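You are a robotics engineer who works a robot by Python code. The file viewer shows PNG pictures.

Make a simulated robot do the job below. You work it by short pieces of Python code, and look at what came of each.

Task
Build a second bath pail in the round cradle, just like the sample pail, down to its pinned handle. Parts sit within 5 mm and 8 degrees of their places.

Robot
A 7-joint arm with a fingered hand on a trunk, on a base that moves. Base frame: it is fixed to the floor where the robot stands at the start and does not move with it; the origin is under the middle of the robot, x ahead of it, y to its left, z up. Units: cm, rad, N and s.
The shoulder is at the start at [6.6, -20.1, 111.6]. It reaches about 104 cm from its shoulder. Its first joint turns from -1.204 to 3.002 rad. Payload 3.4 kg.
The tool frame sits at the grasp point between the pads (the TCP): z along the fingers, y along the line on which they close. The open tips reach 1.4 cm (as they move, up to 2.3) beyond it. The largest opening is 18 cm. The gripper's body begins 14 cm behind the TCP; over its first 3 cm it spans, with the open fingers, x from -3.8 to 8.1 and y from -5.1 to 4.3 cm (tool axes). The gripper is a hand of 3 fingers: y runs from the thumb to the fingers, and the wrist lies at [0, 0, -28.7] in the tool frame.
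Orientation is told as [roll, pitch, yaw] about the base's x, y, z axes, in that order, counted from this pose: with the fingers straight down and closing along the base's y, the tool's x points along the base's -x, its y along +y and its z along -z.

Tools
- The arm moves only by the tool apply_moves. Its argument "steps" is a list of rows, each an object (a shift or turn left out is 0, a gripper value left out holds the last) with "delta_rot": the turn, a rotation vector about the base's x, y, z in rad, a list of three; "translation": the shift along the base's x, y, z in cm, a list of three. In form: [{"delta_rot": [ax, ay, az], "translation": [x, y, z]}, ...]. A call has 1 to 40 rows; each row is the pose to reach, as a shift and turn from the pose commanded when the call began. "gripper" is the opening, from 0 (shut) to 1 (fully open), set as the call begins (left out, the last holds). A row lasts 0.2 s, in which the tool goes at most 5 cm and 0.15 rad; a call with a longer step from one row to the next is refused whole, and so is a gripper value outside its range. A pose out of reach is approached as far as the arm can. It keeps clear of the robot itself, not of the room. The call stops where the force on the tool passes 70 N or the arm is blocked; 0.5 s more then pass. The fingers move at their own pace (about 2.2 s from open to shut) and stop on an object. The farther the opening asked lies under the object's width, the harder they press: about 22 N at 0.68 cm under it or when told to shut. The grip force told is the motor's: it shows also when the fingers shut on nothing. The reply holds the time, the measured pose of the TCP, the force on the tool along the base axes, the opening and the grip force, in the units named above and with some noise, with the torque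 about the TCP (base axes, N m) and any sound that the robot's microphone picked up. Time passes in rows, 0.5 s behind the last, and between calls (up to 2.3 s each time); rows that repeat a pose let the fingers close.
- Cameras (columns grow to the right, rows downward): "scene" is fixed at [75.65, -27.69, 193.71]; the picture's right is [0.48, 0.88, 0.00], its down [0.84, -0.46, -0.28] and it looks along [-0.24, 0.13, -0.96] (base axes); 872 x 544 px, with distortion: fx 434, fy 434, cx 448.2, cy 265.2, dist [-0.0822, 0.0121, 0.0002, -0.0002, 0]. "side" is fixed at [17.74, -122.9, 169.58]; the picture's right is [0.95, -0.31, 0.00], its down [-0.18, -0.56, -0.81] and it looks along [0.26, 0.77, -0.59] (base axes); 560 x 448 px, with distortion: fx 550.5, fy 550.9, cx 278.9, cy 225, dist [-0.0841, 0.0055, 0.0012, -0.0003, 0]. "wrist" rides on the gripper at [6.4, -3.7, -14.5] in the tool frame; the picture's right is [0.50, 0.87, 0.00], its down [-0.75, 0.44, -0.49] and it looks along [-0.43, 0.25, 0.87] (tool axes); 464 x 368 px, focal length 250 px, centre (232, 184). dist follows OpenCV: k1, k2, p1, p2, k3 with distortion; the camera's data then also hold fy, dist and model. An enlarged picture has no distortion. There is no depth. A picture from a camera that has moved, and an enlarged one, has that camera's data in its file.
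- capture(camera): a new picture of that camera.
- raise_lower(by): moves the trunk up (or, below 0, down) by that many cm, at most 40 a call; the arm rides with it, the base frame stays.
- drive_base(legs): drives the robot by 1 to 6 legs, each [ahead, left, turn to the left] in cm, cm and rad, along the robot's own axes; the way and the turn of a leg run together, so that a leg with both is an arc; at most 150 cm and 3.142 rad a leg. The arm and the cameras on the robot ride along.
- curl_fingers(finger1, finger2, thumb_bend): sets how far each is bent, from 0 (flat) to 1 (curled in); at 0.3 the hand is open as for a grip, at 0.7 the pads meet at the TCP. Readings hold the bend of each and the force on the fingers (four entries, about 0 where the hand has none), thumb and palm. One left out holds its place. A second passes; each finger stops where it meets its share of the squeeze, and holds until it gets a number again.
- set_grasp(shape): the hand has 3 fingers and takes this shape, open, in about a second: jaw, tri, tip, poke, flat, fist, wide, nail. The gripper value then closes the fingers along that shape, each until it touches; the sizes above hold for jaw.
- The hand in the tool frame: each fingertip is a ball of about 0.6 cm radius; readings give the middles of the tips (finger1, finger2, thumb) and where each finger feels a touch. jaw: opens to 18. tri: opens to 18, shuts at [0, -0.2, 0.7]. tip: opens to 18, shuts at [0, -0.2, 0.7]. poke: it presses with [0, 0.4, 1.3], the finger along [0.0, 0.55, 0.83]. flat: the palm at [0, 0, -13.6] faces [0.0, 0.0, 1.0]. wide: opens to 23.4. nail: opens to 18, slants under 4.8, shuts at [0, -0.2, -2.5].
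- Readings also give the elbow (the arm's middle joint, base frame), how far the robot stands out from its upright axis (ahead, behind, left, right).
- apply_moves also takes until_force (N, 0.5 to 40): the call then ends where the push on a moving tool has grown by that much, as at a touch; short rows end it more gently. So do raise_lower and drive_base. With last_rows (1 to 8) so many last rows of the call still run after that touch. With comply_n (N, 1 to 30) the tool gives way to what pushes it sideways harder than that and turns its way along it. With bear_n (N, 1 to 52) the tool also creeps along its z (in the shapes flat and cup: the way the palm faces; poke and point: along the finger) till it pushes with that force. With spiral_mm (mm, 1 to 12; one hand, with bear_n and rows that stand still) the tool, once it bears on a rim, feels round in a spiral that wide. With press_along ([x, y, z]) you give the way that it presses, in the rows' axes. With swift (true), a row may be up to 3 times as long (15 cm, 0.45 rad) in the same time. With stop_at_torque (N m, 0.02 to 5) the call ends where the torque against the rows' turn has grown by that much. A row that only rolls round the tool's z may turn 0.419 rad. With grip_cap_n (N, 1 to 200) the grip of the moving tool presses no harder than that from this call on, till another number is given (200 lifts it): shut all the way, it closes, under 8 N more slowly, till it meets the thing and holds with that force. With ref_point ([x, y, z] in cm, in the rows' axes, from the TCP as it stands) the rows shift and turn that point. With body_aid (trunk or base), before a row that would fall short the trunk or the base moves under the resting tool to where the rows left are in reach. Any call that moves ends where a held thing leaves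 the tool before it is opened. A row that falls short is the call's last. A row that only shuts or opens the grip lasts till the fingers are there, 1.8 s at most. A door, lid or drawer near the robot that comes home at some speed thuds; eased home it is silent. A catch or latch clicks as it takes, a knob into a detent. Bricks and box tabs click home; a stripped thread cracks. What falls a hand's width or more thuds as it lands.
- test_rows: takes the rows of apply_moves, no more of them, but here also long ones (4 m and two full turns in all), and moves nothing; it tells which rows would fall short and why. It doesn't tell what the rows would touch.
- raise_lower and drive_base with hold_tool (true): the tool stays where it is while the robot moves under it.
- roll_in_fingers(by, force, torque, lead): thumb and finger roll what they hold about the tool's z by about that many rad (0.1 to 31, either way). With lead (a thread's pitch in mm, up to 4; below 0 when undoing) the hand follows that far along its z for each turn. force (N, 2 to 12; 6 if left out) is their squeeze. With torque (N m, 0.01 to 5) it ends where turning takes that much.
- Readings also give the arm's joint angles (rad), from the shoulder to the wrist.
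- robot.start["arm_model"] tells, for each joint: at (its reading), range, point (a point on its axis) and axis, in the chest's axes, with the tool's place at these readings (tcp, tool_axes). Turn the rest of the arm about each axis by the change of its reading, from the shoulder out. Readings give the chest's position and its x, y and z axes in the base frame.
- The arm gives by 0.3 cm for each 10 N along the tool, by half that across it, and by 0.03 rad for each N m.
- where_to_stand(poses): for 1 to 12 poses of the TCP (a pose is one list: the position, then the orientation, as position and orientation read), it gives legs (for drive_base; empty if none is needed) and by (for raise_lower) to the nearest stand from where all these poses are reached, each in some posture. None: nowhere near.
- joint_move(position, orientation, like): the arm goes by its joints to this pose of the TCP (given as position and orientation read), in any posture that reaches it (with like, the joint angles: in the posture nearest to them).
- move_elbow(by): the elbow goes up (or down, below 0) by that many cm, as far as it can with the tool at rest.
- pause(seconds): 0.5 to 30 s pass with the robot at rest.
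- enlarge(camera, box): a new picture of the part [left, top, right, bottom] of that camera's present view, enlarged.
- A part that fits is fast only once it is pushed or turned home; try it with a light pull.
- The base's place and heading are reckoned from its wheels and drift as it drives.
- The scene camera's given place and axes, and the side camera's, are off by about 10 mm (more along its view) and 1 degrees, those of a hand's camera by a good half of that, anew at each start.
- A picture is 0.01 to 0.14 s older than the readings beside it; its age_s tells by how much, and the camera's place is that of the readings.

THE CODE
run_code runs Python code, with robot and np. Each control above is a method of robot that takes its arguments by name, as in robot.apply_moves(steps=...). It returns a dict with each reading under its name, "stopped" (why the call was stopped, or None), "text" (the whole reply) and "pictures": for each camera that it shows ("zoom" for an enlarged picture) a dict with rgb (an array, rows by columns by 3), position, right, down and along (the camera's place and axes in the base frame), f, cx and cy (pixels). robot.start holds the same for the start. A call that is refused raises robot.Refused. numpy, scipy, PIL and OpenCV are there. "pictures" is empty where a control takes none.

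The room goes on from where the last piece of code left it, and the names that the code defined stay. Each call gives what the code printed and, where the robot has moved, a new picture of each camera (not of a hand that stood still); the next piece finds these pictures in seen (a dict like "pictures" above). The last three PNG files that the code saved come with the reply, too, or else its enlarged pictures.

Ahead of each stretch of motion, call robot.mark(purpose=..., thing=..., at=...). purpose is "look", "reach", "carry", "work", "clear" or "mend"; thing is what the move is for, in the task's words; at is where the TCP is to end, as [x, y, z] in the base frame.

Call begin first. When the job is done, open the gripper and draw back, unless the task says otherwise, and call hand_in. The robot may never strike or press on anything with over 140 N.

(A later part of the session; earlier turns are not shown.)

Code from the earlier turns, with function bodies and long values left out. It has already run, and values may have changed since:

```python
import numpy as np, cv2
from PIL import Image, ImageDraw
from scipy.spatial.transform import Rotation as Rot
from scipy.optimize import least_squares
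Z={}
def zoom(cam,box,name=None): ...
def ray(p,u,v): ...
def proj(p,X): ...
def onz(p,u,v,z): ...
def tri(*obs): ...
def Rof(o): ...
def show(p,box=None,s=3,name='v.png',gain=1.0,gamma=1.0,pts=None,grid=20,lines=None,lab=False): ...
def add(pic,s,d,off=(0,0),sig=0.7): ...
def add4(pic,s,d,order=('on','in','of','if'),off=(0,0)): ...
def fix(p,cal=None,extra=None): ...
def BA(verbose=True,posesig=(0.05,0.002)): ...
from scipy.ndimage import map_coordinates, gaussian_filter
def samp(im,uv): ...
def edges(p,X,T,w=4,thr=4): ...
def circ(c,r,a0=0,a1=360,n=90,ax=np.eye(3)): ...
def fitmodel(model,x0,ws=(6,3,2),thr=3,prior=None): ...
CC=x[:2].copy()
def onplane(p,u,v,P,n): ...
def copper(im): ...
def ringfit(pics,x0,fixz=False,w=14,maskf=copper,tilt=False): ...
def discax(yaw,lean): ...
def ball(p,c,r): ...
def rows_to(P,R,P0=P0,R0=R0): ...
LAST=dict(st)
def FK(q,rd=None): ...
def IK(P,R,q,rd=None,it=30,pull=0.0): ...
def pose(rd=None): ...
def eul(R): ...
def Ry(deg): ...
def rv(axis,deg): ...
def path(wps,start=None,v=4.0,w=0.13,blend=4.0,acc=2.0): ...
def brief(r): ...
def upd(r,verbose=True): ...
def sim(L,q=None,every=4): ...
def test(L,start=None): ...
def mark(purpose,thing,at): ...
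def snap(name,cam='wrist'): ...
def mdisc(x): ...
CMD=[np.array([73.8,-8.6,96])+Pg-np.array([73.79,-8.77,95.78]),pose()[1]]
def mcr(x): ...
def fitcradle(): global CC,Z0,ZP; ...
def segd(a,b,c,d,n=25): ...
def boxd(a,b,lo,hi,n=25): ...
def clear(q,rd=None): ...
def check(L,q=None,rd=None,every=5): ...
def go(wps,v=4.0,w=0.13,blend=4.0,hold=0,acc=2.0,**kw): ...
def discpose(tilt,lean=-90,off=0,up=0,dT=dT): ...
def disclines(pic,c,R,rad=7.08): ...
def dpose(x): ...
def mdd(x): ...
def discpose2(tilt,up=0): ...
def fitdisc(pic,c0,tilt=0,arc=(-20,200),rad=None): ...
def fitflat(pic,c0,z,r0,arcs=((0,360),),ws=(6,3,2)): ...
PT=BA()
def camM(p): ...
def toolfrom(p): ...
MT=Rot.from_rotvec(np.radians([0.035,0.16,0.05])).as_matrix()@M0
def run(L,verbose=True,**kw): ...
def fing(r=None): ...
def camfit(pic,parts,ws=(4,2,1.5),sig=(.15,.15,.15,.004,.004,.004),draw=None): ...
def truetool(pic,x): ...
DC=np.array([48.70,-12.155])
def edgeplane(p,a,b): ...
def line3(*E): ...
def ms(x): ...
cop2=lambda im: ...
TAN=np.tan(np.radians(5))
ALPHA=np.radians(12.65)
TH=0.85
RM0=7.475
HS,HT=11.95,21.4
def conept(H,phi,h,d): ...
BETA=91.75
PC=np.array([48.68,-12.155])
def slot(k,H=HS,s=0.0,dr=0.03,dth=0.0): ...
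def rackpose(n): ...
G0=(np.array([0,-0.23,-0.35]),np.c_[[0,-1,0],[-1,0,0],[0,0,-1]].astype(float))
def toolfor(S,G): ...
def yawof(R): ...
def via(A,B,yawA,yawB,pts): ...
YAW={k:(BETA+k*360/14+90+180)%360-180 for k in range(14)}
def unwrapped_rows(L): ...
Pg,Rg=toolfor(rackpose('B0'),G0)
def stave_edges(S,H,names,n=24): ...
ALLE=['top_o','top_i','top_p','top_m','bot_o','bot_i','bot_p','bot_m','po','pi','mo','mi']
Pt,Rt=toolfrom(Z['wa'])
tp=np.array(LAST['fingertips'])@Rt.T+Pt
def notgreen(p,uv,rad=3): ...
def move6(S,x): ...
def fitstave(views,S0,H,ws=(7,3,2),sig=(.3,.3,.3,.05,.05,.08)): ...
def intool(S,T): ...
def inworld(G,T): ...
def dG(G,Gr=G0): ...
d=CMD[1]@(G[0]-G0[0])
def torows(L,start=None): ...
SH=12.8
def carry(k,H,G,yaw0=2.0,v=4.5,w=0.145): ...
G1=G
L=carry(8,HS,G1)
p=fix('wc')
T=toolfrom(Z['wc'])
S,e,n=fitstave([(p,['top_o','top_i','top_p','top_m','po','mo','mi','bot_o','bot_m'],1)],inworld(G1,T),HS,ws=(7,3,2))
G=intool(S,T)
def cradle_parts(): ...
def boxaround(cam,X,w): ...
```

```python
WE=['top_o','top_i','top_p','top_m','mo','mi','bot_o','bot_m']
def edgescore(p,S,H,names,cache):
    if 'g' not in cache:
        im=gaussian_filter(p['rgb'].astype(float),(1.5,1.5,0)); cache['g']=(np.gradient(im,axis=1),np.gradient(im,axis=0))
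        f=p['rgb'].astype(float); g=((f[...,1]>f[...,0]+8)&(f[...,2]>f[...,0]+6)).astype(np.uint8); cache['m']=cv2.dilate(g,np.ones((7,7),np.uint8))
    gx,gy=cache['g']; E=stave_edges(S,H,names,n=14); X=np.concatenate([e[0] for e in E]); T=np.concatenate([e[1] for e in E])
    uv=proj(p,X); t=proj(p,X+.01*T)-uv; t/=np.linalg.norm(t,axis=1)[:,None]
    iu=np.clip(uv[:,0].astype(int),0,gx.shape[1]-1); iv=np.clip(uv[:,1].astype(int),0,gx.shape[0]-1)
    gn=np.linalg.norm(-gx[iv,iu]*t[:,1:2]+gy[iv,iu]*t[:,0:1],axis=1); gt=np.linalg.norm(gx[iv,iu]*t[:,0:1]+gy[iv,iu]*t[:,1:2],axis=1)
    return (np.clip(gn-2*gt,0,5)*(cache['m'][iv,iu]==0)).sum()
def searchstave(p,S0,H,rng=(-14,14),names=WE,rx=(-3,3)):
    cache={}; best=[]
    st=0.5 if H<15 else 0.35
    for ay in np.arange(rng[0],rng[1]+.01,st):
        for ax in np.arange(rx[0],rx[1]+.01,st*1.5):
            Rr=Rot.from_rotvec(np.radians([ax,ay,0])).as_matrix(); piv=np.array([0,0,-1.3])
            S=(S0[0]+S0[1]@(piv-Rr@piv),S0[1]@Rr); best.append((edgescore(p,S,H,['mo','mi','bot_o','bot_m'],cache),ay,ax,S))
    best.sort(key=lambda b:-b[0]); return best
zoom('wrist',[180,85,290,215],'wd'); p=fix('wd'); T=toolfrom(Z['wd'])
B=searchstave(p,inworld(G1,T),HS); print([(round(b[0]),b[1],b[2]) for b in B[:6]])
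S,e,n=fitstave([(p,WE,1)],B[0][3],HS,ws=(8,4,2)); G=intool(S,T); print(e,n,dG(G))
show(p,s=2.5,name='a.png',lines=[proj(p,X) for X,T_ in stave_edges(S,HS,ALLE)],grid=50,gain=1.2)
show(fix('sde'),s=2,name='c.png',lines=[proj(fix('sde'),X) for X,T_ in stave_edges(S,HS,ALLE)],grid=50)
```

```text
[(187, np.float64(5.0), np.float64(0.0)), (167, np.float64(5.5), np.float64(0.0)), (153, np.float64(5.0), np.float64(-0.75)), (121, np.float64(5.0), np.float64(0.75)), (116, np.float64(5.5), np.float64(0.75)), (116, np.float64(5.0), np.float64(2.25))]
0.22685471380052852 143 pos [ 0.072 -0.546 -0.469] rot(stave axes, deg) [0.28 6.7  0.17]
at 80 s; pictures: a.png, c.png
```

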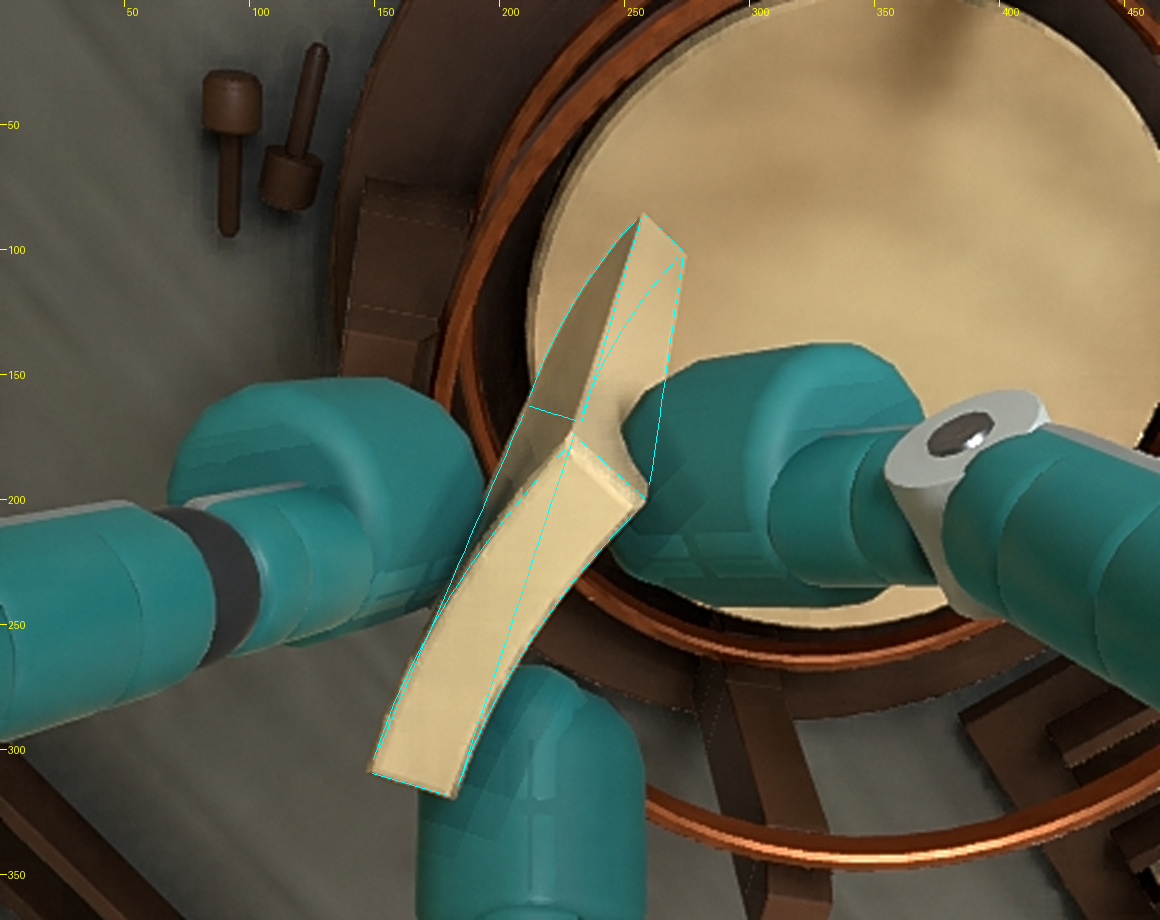

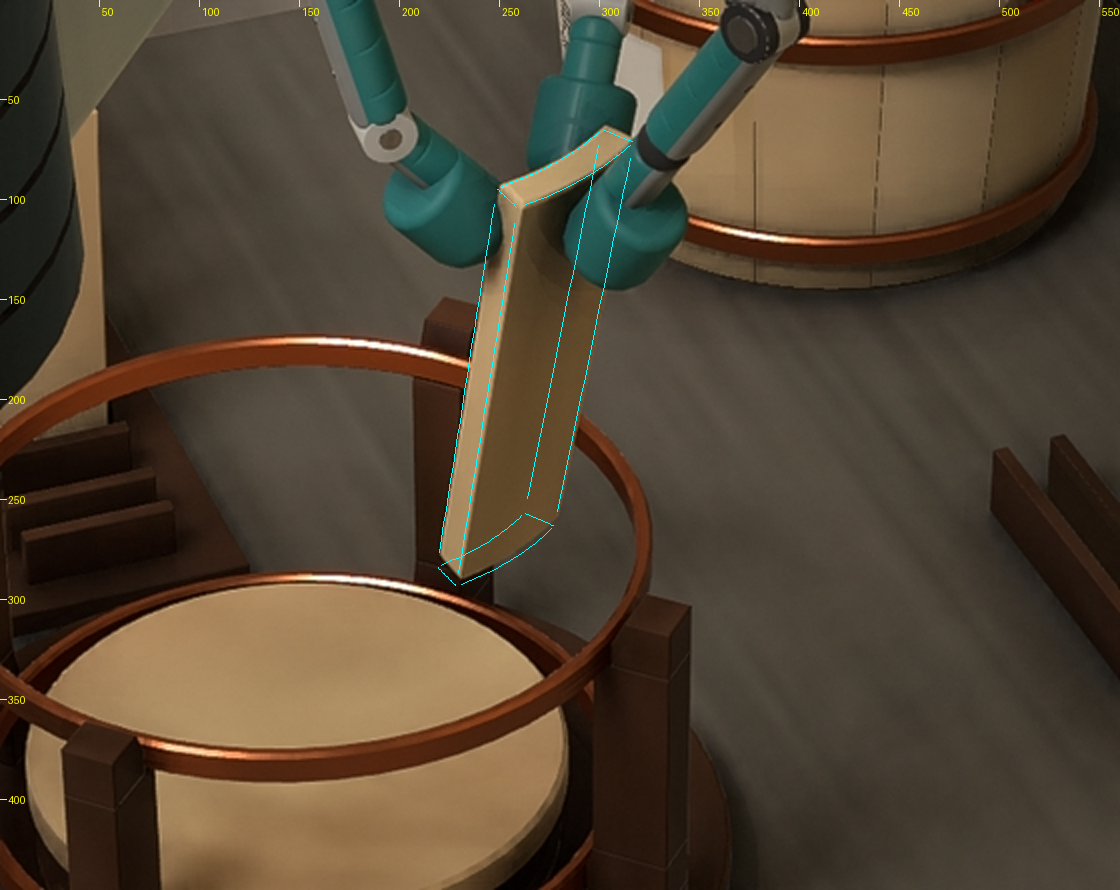

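```python
foot=S[0]-S[1][:,2]*11.5
zoom('side',boxaround('side',foot,93),'sdf'); p=fix('sdf'); u,v=proj(p,foot)[0]
I1=show(p,[u-60,v-90,u+60,v+40],s=6,name=None,grid=0,gain=1.5)
I2=show(p,[u-60,v-90,u+60,v+40],s=6,name=None,grid=0,gain=1.5,lines=[proj(p,X) for X,T_ in stave_edges(S,HS,ALLE)])
Image.fromarray(np.hstack([np.array(I1),np.array(I2)])).save('a.png')
zoom('wrist',[205,100,282,161],'wf'); p=fix('wf')
I1=show(p,[120,40,350,360],s=2.8,name=None,grid=0,gain=1.2); I2=show(p,[120,40,350,360],s=2.8,name=None,grid=0,gain=1.2,lines=[proj(p,X) for X,T_ in stave_edges(S,HS,ALLE)])
Image.fromarray(np.hstack([np.array(I1),np.array(I2)])).save('b.png')
```

```text
at 80 s; pictures: a.png, b.png
```

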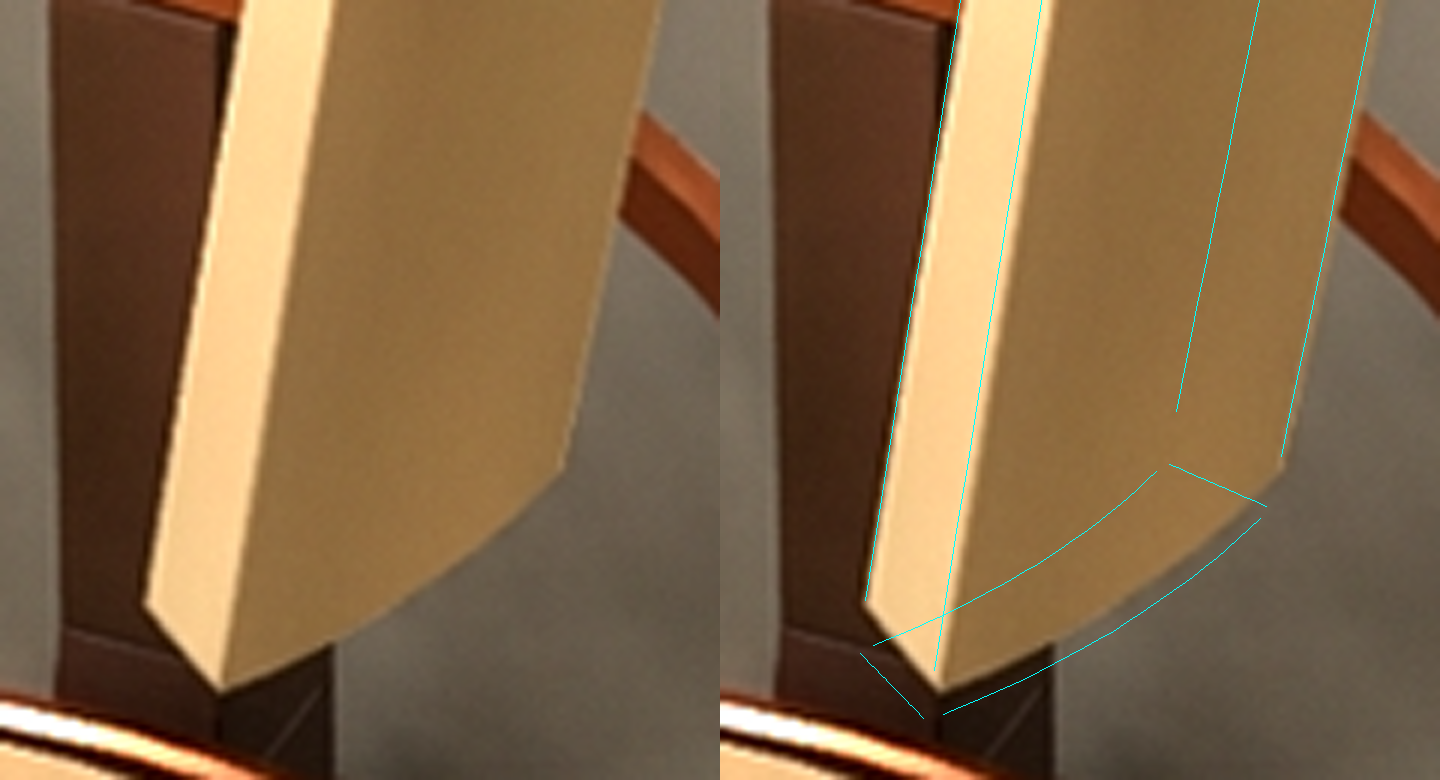

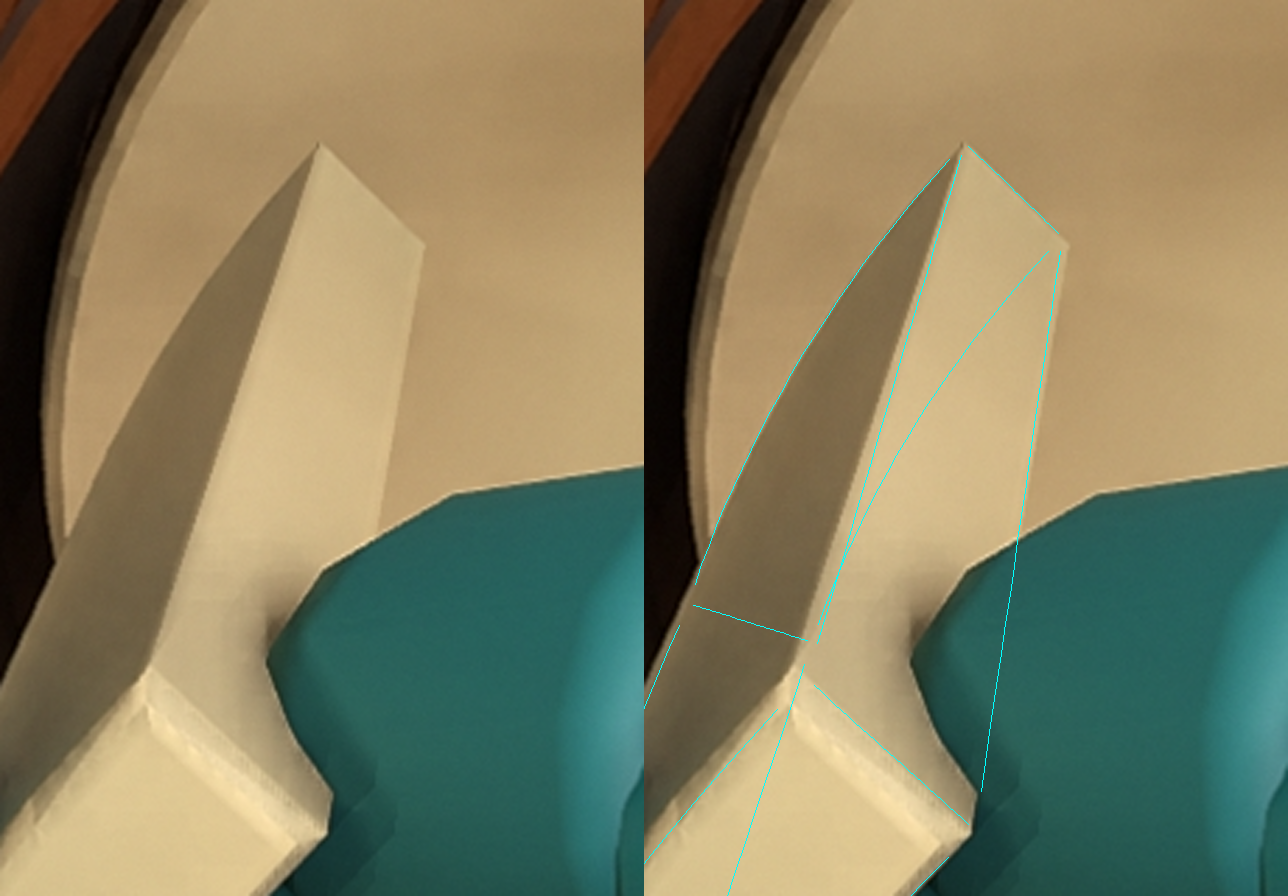

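```python
HB=0.3
def stave_edges(S,H,names,n=24):
    P,R=S
    def seg(f):
        t=np.linspace(0.04,0.96,n); X=f(t); T=f(t+1e-3)-X; T/=np.linalg.norm(T,axis=1)[:,None]; return X@R.T+P,T@R.T
    a=ALPHA; d=TH/2; Ht=H-0.05; Lh=lambda t:HB+t*(Ht-HB)
    D={'top_o':lambda t:conept(H,(2*t-1)*a,Ht,d-.02),'top_i':lambda t:conept(H,(2*t-1)*a,Ht,-d),
       'top_p':lambda t:conept(H,a,Ht,(2*t-1)*d),'top_m':lambda t:conept(H,-a,Ht,(2*t-1)*d),
       'bot_o':lambda t:conept(H,(2*t-1)*a,HB,d),'bot_i':lambda t:conept(H,(2*t-1)*a,HB,-d),
       'bot_p':lambda t:conept(H,a,HB,(2*t-1)*d),'bot_m':lambda t:conept(H,-a,HB,(2*t-1)*d),
       'po':lambda t:conept(H,a,Lh(t),d),'pi':lambda t:conept(H,a,Lh(t),-d),'mo':lambda t:conept(H,-a,Lh(t),d),'mi':lambda t:conept(H,-a,Lh(t),-d)}
    return [seg(D[k]) for k in names]
def silh(cam,c,poly,solid,n=120):
    "outline of a body of revolution with the convex section poly (r,z)"
    poly=np.array(poly,float); m=poly.mean(0); a=np.linspace(0,2*np.pi,n,endpoint=False)
    er=np.c_[np.cos(a),np.sin(a),0*a]; T=np.c_[-np.sin(a),np.cos(a),0*a]; X0=np.r_[c,0]+m[0]*er+[0,0,m[1]]
    N=np.cross(T,X0-cam); N2=np.c_[(N*er).sum(1),N[:,2]]; N2*=np.sign(N2[:,:1]); out=[]
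    for s in ((1,) if solid else (1,-1)):
        v=poly[(s*N2@poly.T).argmax(1)]; out.append((np.r_[c,0]+v[:,:1]*er+v[:,1:]*[0,0,1.],T))
    return out
def octa(r,z,w,h,c): return [(r+sx*(w/2-c*a),z+sz*(h/2-c*(1-a))) for sx in(-1,1) for sz in(-1,1) for a in(0,1)]
UC=np.array([48.669,-12.177]); LC=np.array([48.656,-12.096])
PLACED={}
def hidden(cam,X,extra=()):
    "is X hidden behind a placed stave or the bottom"
    hid=np.zeros(len(X),bool); D=cam-X
    t=np.linspace(0,1,140)[1:,None,None]; zt=np.clip((Z0+22-X[:,2])/np.maximum(D[:,2],1e-3),0,1)
    Q=X+t*D*zt[:,None]; q=Q[...,:2]-PC; r=np.linalg.norm(q,axis=2); h=Q[...,2]-Z0; ang=np.degrees(np.arctan2(q[...,1],q[...,0]))
    for k,Hh in PLACED.items():
        da=(ang-BETA-k*360/14+180)%360-180
        hid|=((abs(da)<14.5)&(abs(r-RM0-TAN*h-.08)<0.55)&(h<Hh+.1)&(h>0)).any(0)
    hid|=((r<6.9)&(h>1.8)&(h<3.0)).any(0)
    for a0 in (46.8,136.8,-43.2,-133.2):
        da=np.radians((ang-a0+180)%360-180); hid|=((abs(r*np.sin(da))<.9)&(r*np.cos(da)>8.6)&(r*np.cos(da)<11)&(h<10.4)&(h>0)).any(0)
    return hid
def handmask(p,uv):
    "pixels of the wrist picture that the closed fingers cover"
    w=Z['S0wrist']; u=(uv[:,0]-p['cx'])/p['f']*249.7+232; v=(uv[:,1]-p['cy'])/p['f']*249.7+184
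    M=np.zeros((368,464),np.uint8)
    for poly in ([(10,368),(68,168),(90,158),(175,148),(180,135),(215,132),(228,108),(258,112),(258,130),(285,135),(345,160),(385,165),(432,368),(335,368),(332,195),(262,176),(250,190),(250,368),(205,368),(203,180),(122,200),(100,368)],):
        cv2.fillPoly(M,[np.array(poly,np.int32)],1)
    return map_coordinates(M,[v,u],order=0,mode='nearest')>0
def cradle_parts(p,mask=True):
    cam=p['position']
    parts=silh(cam,UC,octa(8.98,Z0+9.22,.4,.8,.12),False)+silh(cam,LC,octa(8.37,Z0+1.82,.4,.8,.12),False)+silh(cam,DC,[(7.06,ZP+.1),(7.06,ZP+1.08),(6.96,ZP+1.18),(6.96,ZP)],True)+silh(cam,CC,[(11.4,Z0-1.3),(11.4,Z0-.1),(11.3,Z0)],True)
    out=[]
    for X,T in parts:
        ok=~hidden(cam,X)
        if mask: ok&=~handmask(p,proj(p,X))
        if ok.sum(): out.append((X[ok],T[ok]))
    return out
def footof(S,H): return S[0]+S[1]@conept(H,0.,0.,0.)
def sloterr(S,k,H):
    "top and foot of the stave: radius off the cone, way round, height"
    Rz=rv([0,0,1],BETA+k*360/14); o=[]
    for X,h0 in ((S[0],H),(footof(S,H),0)):
        d=Rz.T@(X-np.r_[PC,Z0]); o.append(np.array([d[0]-RM0-TAN*h0,d[1],d[2]-h0]))
    return 'top %s foot %s yaw %.2f'%(o[0],o[1],np.degrees(Rot.from_matrix(slot(k,H)[1].T@S[1]).as_rotvec()[2]))
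def measure(k,H,Gp,rng=(-8,8),pic=True):
    zoom('wrist',[175,80,295,220] if H<15 else [165,50,305,220],'ws'); p=fix('ws'); T=toolfrom(Z['ws'])
    B=searchstave(p,inworld(Gp,T),H,rng=rng,rx=(-2.25,2.25))
    S,e,n=fitstave([(p,WE,1)],B[0][3],H,ws=(7,4,2)); G=intool(S,T)
    uv=proj(fix(dict(robot.capture(camera='wrist')['pictures']['wrist'],cam='wrist')),np.r_[circ([*CC,Z0],11.4)[0],circ([*CC,Z0+10],11)[0]])
    box=[int(max(0,uv[:,0].min()-6)),int(max(0,uv[:,1].min()-6)),int(min(464,uv[:,0].max()+6)),int(min(368,uv[:,1].max()+6))]
    zoom('wrist',box,'wk'); parts=cradle_parts(fix('wk'))
    x,e2=camfit('wk',parts,ws=(3.5,2,1.5)); Tt=truetool('wk',x); Sw=inworld(G,Tt)
    print('grip',dG(G),'fit %.2f/%d cam %.2f/%d'%(e,n,e2,sum(len(a) for a,b in parts)),x[:3],np.degrees(x[3:]).round(2)); print('   true-cmd',Tt[0]-CMD[0],np.degrees(Rot.from_matrix(Tt[1]@CMD[1].T).as_rotvec()).round(2)); print('   ',sloterr(Sw,k,H))
    if pic:
        q=fix('wk',None,x)
        I1=show(p,[90,0,380,368],s=2,name=None,grid=0,gain=1.2,lines=[proj(p,X) for X,_ in stave_edges(S,H,WE)])
        I2=show(q,s=2,name=None,grid=0,gain=1.3,pts=np.concatenate([proj(q,X) for X,_ in parts])[::2])
        Image.fromarray(np.hstack([np.array(I1),np.array(I2)])).save('a.png')
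    return G,Tt
G1,Tt=measure(8,HS,G)
```

```text
grip pos [ 0.117 -0.615 -0.605] rot(stave axes, deg) [0.15 6.91 0.82] fit 0.27/148 cam 0.35/376 [-0.051 -0.081 -0.147] [-0.24 -0.05 -0.04]
   true-cmd [ 0.174 -0.162  0.094] [-0.04  0.03 -0.02]
    top [ 1.313  0.069 12.939] foot [ 0.085 -0.054 13.112] yaw 1.32
at 80 s; pictures: a.png
```

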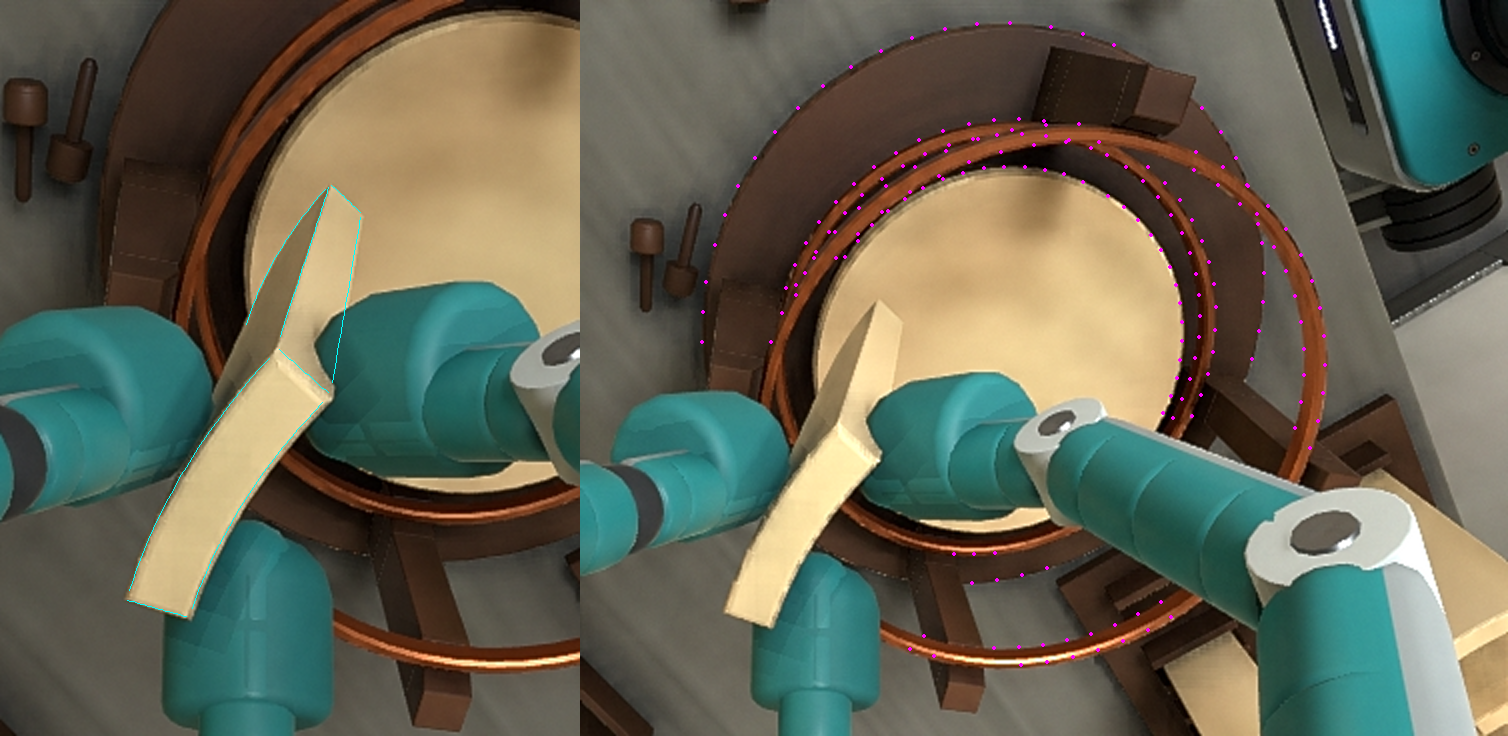

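```python
Z['wk0']=Z['wk']
MP=np.array([*UC,8.98,9.22,*LC,8.37,1.82,*DC,7.06,*CC,11.4,.4,.8])
def cradle_all(cam,m):
    return silh(cam,m[0:2],octa(m[2],Z0+m[3],m[14],m[15],.12),False)+silh(cam,m[4:6],octa(m[6],Z0+m[7],m[14],m[15],.12),False)+silh(cam,m[8:10],[(m[10],ZP+.1),(m[10],ZP+1.08),(m[10]-.1,ZP+1.18),(m[10]-.1,ZP)],True)+silh(cam,m[11:13],[(m[13],Z0-1.3),(m[13],Z0-.1),(m[13]-.1,Z0)],True)
pics=['w13','wk0','w12','sc13','sd13']; pics.remove('w12')
x=np.r_[MP,np.zeros(12)]
def cams(x): return [fix('w13',None,x[16:22]),fix('wk0',None,x[22:28]),fix('sc13'),fix('sd13')]
for w in (4,3,2,1.5):
    E=[]
    for j,p in enumerate(cams(x)):
        e=[]
        for X,T in cradle_all(p['position'],x):
            q,nn,ok=edges(p,X,T,w,4); ok&=~hidden(p['position'],X)&notgreen(p,q)
            if j==1: ok&=~handmask(p,q)
            e.append((q,nn,ok))
        E.append(e)
    def res(x):
        r=[(x[:16]-MP)/0.3,x[16:]/np.tile([.1,.1,.1,.003,.003,.003],2)*0.5]
        for p,e in zip(cams(x),E):
            r+=[((proj(p,X)-q)*nn).sum(1)[ok] for (X,T),(q,nn,ok) in zip(cradle_all(p['position'],x),e)]
        return np.concatenate(r)
    S_=least_squares(res,x,loss='cauchy',f_scale=0.5); x=S_.x
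print(x[:16],'\n',MP,'\n',x[16:],np.median(abs(S_.fun)))
for p,e in zip(cams(x),E): print([('%.2f'%np.median(((proj(p,X)-q)*nn).sum(1)[ok]),'%.2f'%np.median(abs(((proj(p,X)-q)*nn).sum(1)[ok]))) for (X,T),(q,nn,ok) in zip(cradle_all(p['position'],x),e)])
MP2=x[:16].copy()
p=cams(x)[1]; show(p,s=3,name='a.png',grid=0,gain=1.3,pts=np.concatenate([proj(p,X) for X,_ in cradle_all(p['position'],x)])[::2])
```

```text
[ 48.706 -12.23    8.953   9.342  48.749 -12.122   8.331   1.909  48.702 -12.147   7.059  48.67  -12.158  11.393   0.24    1.092] 
 [ 48.669 -12.177   8.98    9.22   48.656 -12.096   8.37    1.82   48.7   -12.155   7.06   48.659 -12.159  11.4     0.4     0.8  ] 
 [-0.005  0.068  0.003  0.001 -0.002 -0.001 -0.403 -0.112 -0.03  -0.004  0.008  0.   ] 0.2638555429489434
[('0.05', '0.29'), ('-0.02', '0.28'), ('-0.03', '0.28'), ('-0.88', '0.88'), ('0.00', '0.24'), ('0.02', '0.24')]
[('0.03', '0.31'), ('0.08', '0.29'), ('0.10', '0.29'), ('-0.20', '0.55'), ('-0.02', '0.04'), ('-0.03', '0.21')]
[('0.80', '0.80'), ('-0.00', '0.25'), ('0.12', '0.28'), ('0.04', '0.78'), ('0.02', '0.21'), ('0.02', '0.25')]
[('-0.14', '0.21'), ('-0.26', '0.48'), ('-0.09', '0.26'), ('0.25', '0.52'), ('-0.25', '0.54'), ('-0.02', '0.28')]
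at 80 s; pictures: a.png
```

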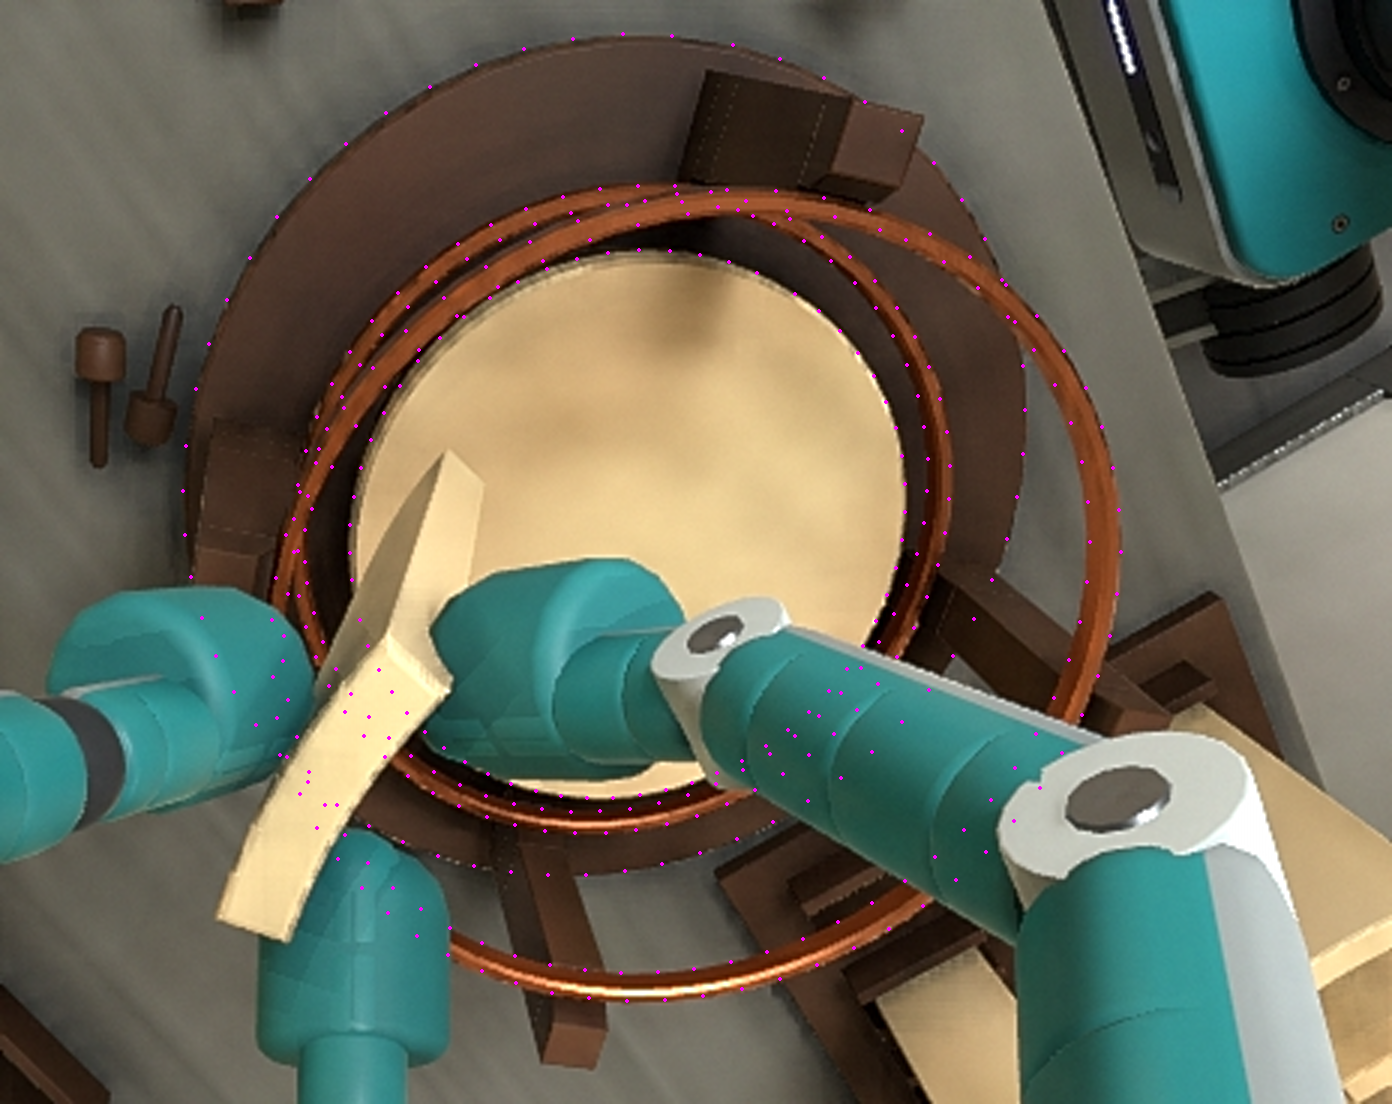

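```python
CC=np.array([48.665,-12.158]); DC=np.array([48.702,-12.150]); PC=np.array([48.69,-12.16])
ZPOST=PT['Pb1'][2]
def line(a,b,n=6):
    t=np.linspace(.15,.85,n)[:,None]; return a+t*(b-a),np.tile((b-a)/np.linalg.norm(b-a),(n,1))
def post_parts():
    out=[]
    for a0 in (46.8,136.8,-43.2,-133.2):
        Rz=rv([0,0,1],a0); f=lambda r,t:np.r_[CC[0],CC[1]+.02,ZPOST]+Rz@[r,t,0]
        out+=[line(f(10.8,-.68),f(10.8,.68)),line(f(9.7,.68),f(10.8,.68)),line(f(9.7,-.68),f(10.8,-.68))]
    return out
def cradle_parts(p,mask=True):
    cam=p['position']
    parts=silh(cam,DC,[(7.06,ZP+.1),(7.06,ZP+1.08),(6.96,ZP+1.18),(6.96,ZP)],True,n=160)+silh(cam,CC,[(11.39,Z0-1.3),(11.39,Z0-.1),(11.3,Z0)],True)
    posts=post_parts(); out=[]
    for j,(X,T) in enumerate(parts+posts):
        ok=~hidden(cam,X+([0,0,.25] if j>1 else 0))
        if j<2:
            for cc,rr,hh_ in ((UC,8.98,9.3),(LC,8.35,1.9)):
                t=(Z0+hh_-X[:,2])/(cam[2]-X[:,2]); Q=X+t[:,None]*(cam-X); ok&=(abs(np.linalg.norm(Q[:,:2]-cc,axis=1)-rr)>0.5)|(t<0)
        if mask: ok&=~handmask(p,proj(p,X))
        if ok.sum(): out.append((X[ok],T[ok]))
    return out
def camfit(pic,parts,ws=(4,2,1.5)):
    x=np.zeros(6); M=camM(Z[pic])
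    Rc=rv([1,1,0],0.15)@CMD[1]@MT; r0=0.5*Rot.from_matrix(M.T@Rc).as_rotvec(); x[3:]=r0
    for w in ws:
        p=fix(pic,None,x); E=[edges(p,X,T,w,3) for X,T in parts]
        def res(x):
            p=fix(pic,None,x); e=np.concatenate([((proj(p,X)-e)*nn).sum(1)[ok] for (X,T),(e,nn,ok) in zip(parts,E)])
            return np.r_[np.sign(e)*0.5*np.sqrt(np.log1p((e/.5)**2)),x[:3]/.1*1.0,(x[3:]-r0)/.002*1.5]
        S=least_squares(res,x,x_scale=[.1]*3+[.003]*3); x=S.x
    return x,np.median(np.abs(S.fun[:-6]))
G1,Tt=measure(8,HS,G1)
def aim(k,H,G,Tt,s,**kw):
    "commanded pose that puts the held stave s above its slot"
    b=toolfor(slot(k,H,s,**kw),G); return b[0]-(Tt[0]-CMD[0]),b[1]@Tt[1].T@CMD[1]
wp=[aim(8,HS,G1,Tt,11.5),aim(8,HS,G1,Tt,3.8)]
r=go(wp,v=2.5,w=0.06,blend=2); fing()
G2,Tt=measure(8,HS,G1,rng=(-4,4))
```

```text
grip pos [ 0.119 -0.62  -0.609] rot(stave axes, deg) [0.16 6.94 0.82] fit 0.28/146 cam 0.21/160 [-0.085 -0.027 -0.055] [-0.13 -0.   -0.  ]
   true-cmd [ 0.221 -0.114  0.026] [-0.1   0.14 -0.02]
    top [ 1.289  0.126 12.875] foot [ 0.055 -0.022 13.049] yaw 1.31
t 81.7 P [ 52.18 -18.93  92.6 ] O [-1.72 -0.06 26.93] F [-0.3, -0.8, -0.4] M [-0.02, 0.02, -0.02] w 0.89 ff 4.8 stop None
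   err [-0.024  0.137  0.122] [0.21 0.03 0.25]
   tips [[1.37, 0.61, 0.63], [-1.29, 0.72, 0.73], [0.0, -1.25, 0.96]] ff [2.4, 2.6, 0.0, 0.0, 5.1, 0.0] touch [[1.44, 0.21, 0.62], [-1.29, 0.14, 0.66], [-0.04, -0.93, 0.83]] bend [0.66, 0.67, 0.68] meanF None
grip pos [ 0.127 -0.647 -0.63 ] rot(stave axes, deg) [0.17 7.11 0.46] fit 0.24/142 cam 0.22/203 [-0.162 -0.072 -0.043] [-0.   -0.04 -0.02]
   true-cmd [-0.063  0.043  0.137] [0.12 0.1  0.17]
    top [ 0.015 -0.187  3.93 ] foot [-0.055 -0.154  3.937] yaw -0.15
at 82 s; pictures: scene, wrist, side, a.png
```

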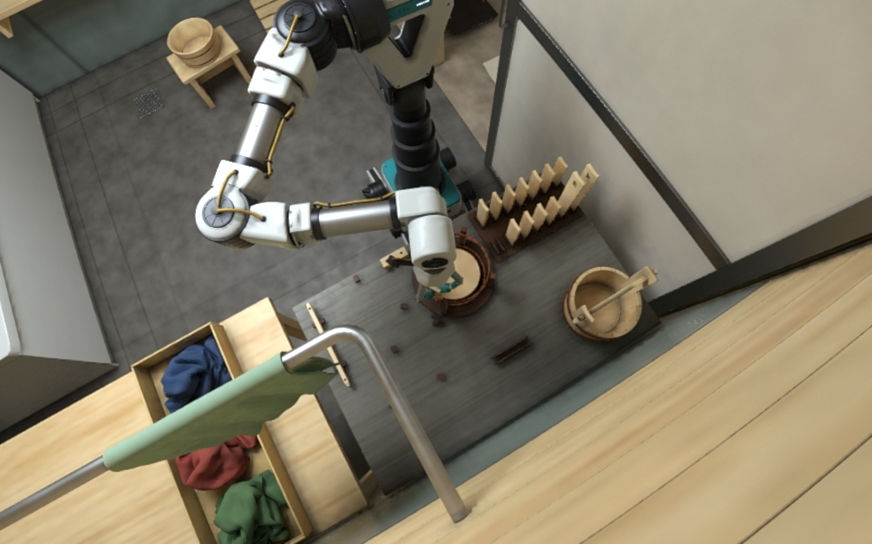

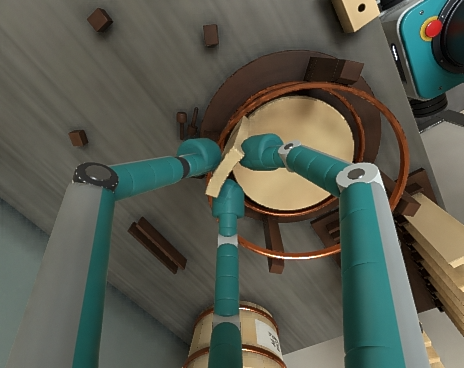

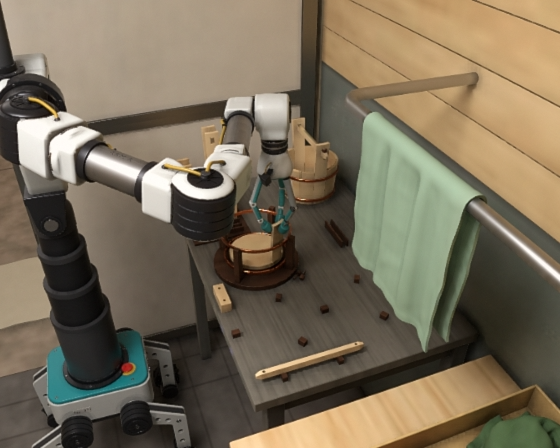

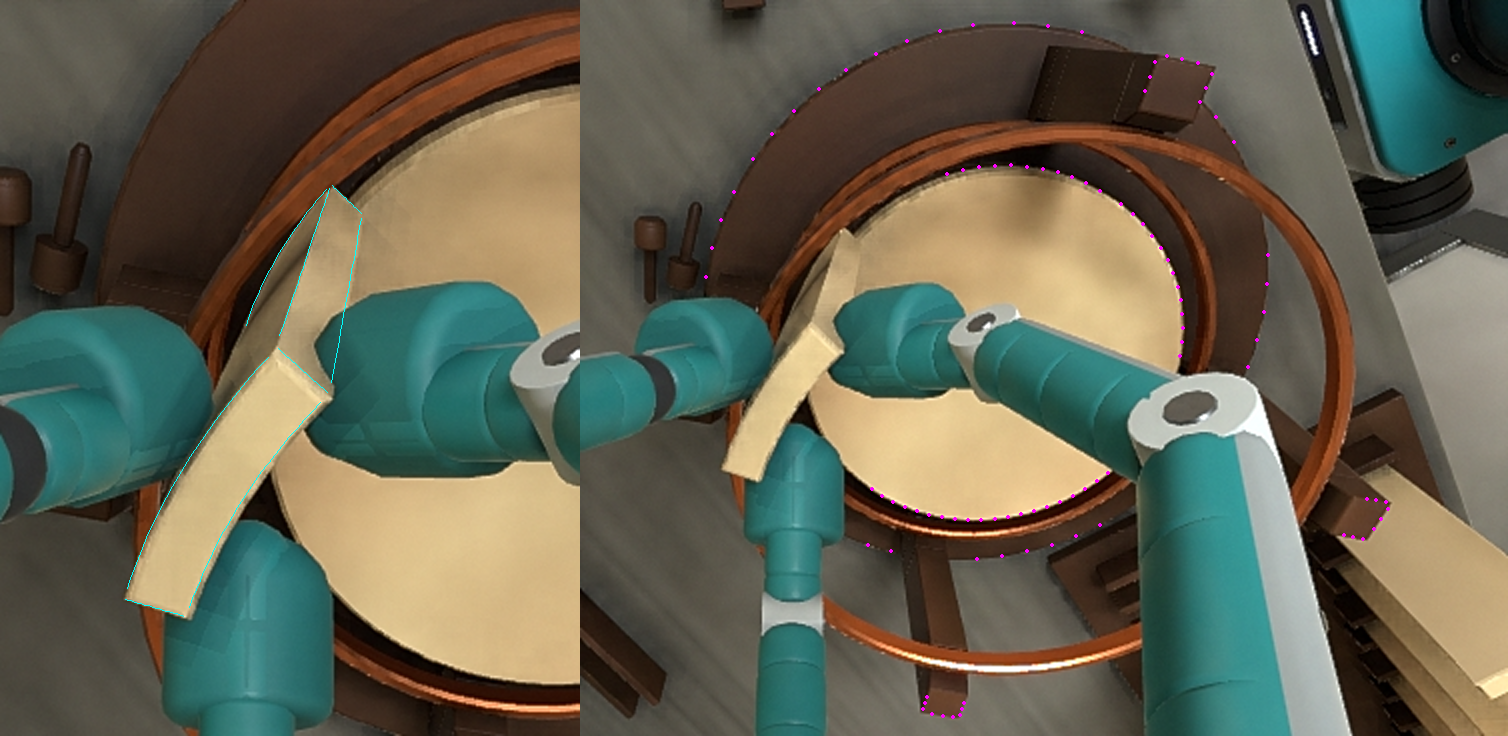

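```python
r=go([aim(8,HS,G2,Tt,3.15)],v=0.5,hold=1); fing()
G2,Tt=measure(8,HS,G2,rng=(-2,2))
```

```text
t 83.0 P [ 52.43 -18.97  91.83] O [-2.12  0.23 26.87] F [0.2, 0.7, 0.6] M [0.02, 0.0, -0.02] w 0.89 ff 5.1 stop None
   err [-0.032  0.196  0.137] [0.09 0.13 0.03]
   tips [[1.37, 0.61, 0.63], [-1.29, 0.72, 0.73], [0.0, -1.25, 0.96]] ff [2.5, 2.7, 0.1, 0.0, 5.2, 0.1] touch [[1.41, 0.19, 0.63], [-1.26, 0.19, 0.75], [-0.07, -0.88, 0.77]] bend [0.66, 0.67, 0.68] meanF None
grip pos [ 0.131 -0.65  -0.634] rot(stave axes, deg) [0.23 7.32 0.54] fit 0.25/120 cam 0.23/202 [-0.018 -0.14   0.054] [ 0.03  0.02 -0.04]
   true-cmd [0.004 0.115 0.163] [0.03 0.15 0.06]
    top [0.189 0.088 3.182] foot [0.157 0.083 3.185] yaw -0.03
at 83 s; pictures: scene, wrist, side, a.png
```

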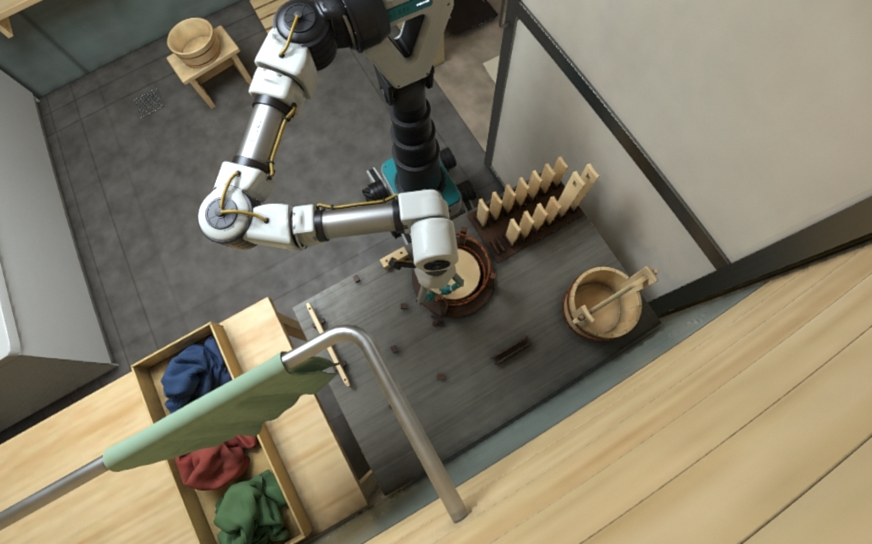

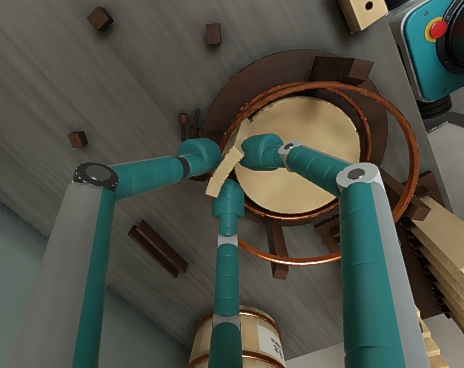

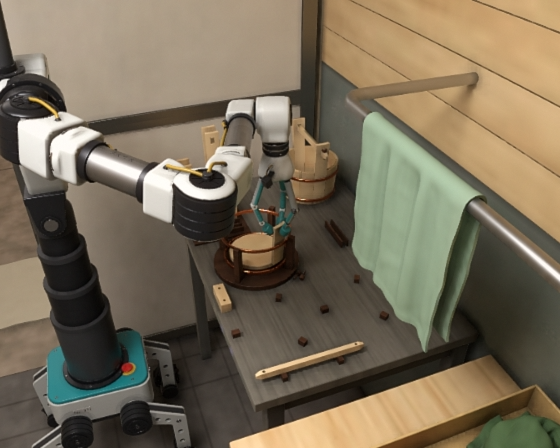

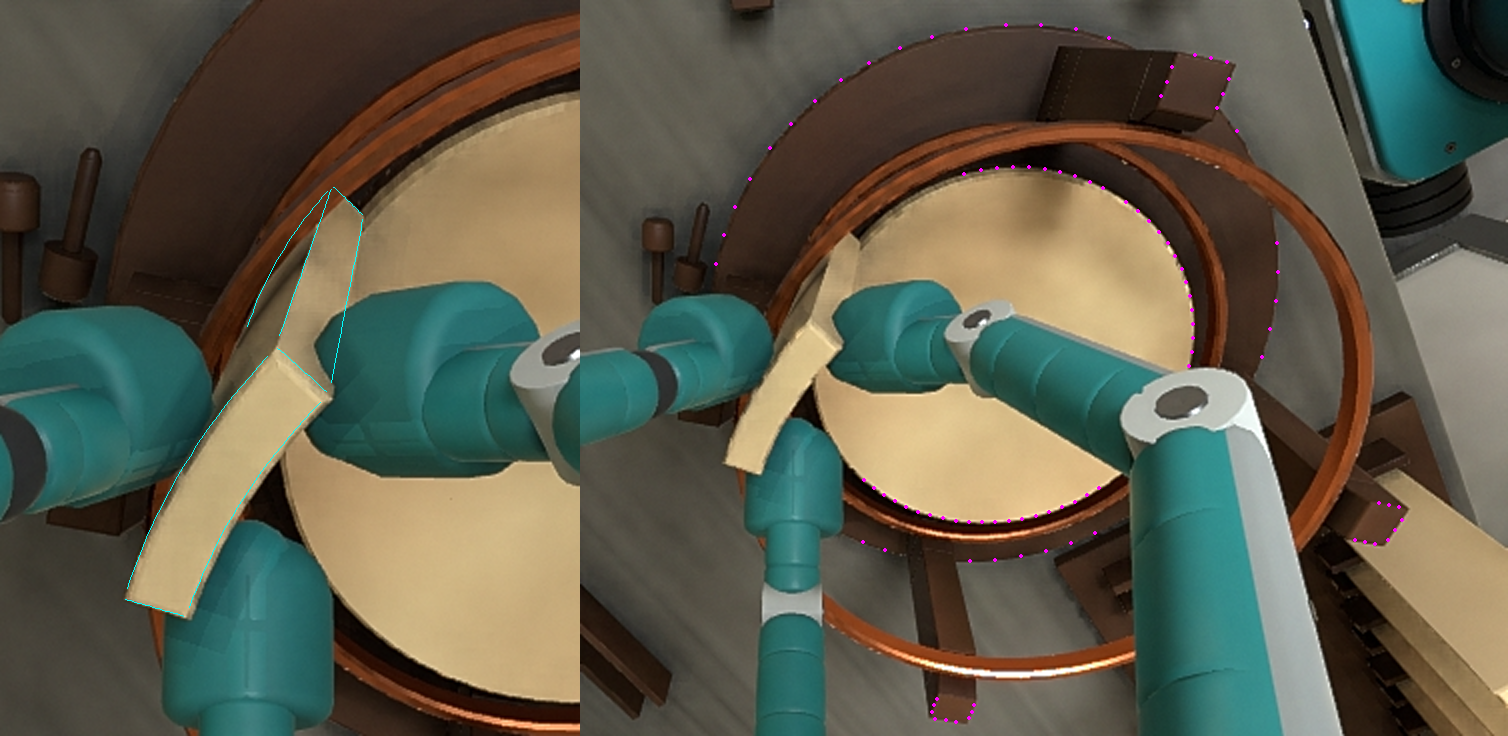

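```python
def insert(k,H,G,Tt,ss=(2.7,2.2,1.7,1.2,0.8,0.5,0.25,0.05,-0.15,-0.35),f=2.5,**kw):
    L=[aim(k,H,G,Tt,s,**kw) for s in ss]; z0=aim(k,H,G,Tt,0,**kw)[0][2]
    r=run(L,verbose=False,until_force=f); print('insert: s=%.2f'%(CMD[0][2]-z0),'F',r['wrist_force'],'stop',bool(r['stopped']),r.get('sound')); fing(); return CMD[0][2]-z0
s=insert(8,HS,G2,Tt)
G3,Tt=measure(8,HS,G2,rng=(-2,2))
zoom('side',[205,190,308,272],'tmp'); show(fix('tmp'),s=2,name='b.png',gain=1.4,grid=50,lines=[proj(fix('tmp'),X) for X,_ in stave_edges(slot(8),HS,ALLE)])
```

```text
insert: s=0.15 F [0.2, 1.5, -0.1] stop True None
   tips [[1.33, 0.56, 0.54], [-1.23, 0.68, 0.65], [0.0, -1.25, 0.96]] ff [2.6, 3.0, 0.1, 0.0, 5.1, 0.1] touch [[1.32, 0.17, 0.71], [-1.24, 0.19, 0.75], [-0.02, -0.95, 0.86]] bend [0.66, 0.67, 0.68] meanF None
grip pos [ 0.148 -0.683 -0.747] rot(stave axes, deg) [0.5  7.81 0.56] fit 0.31/114 cam 0.22/194 [-0.05  -0.069 -0.028] [-0.04 -0.06 -0.02]
   true-cmd [0.043 0.093 0.047] [0.24 0.25 0.06]
    top [0.107 0.008 0.14 ] foot [-0.042  0.066  0.154] yaw 0.03
at 86 s; pictures: scene, wrist, side, a.png, b.png
```

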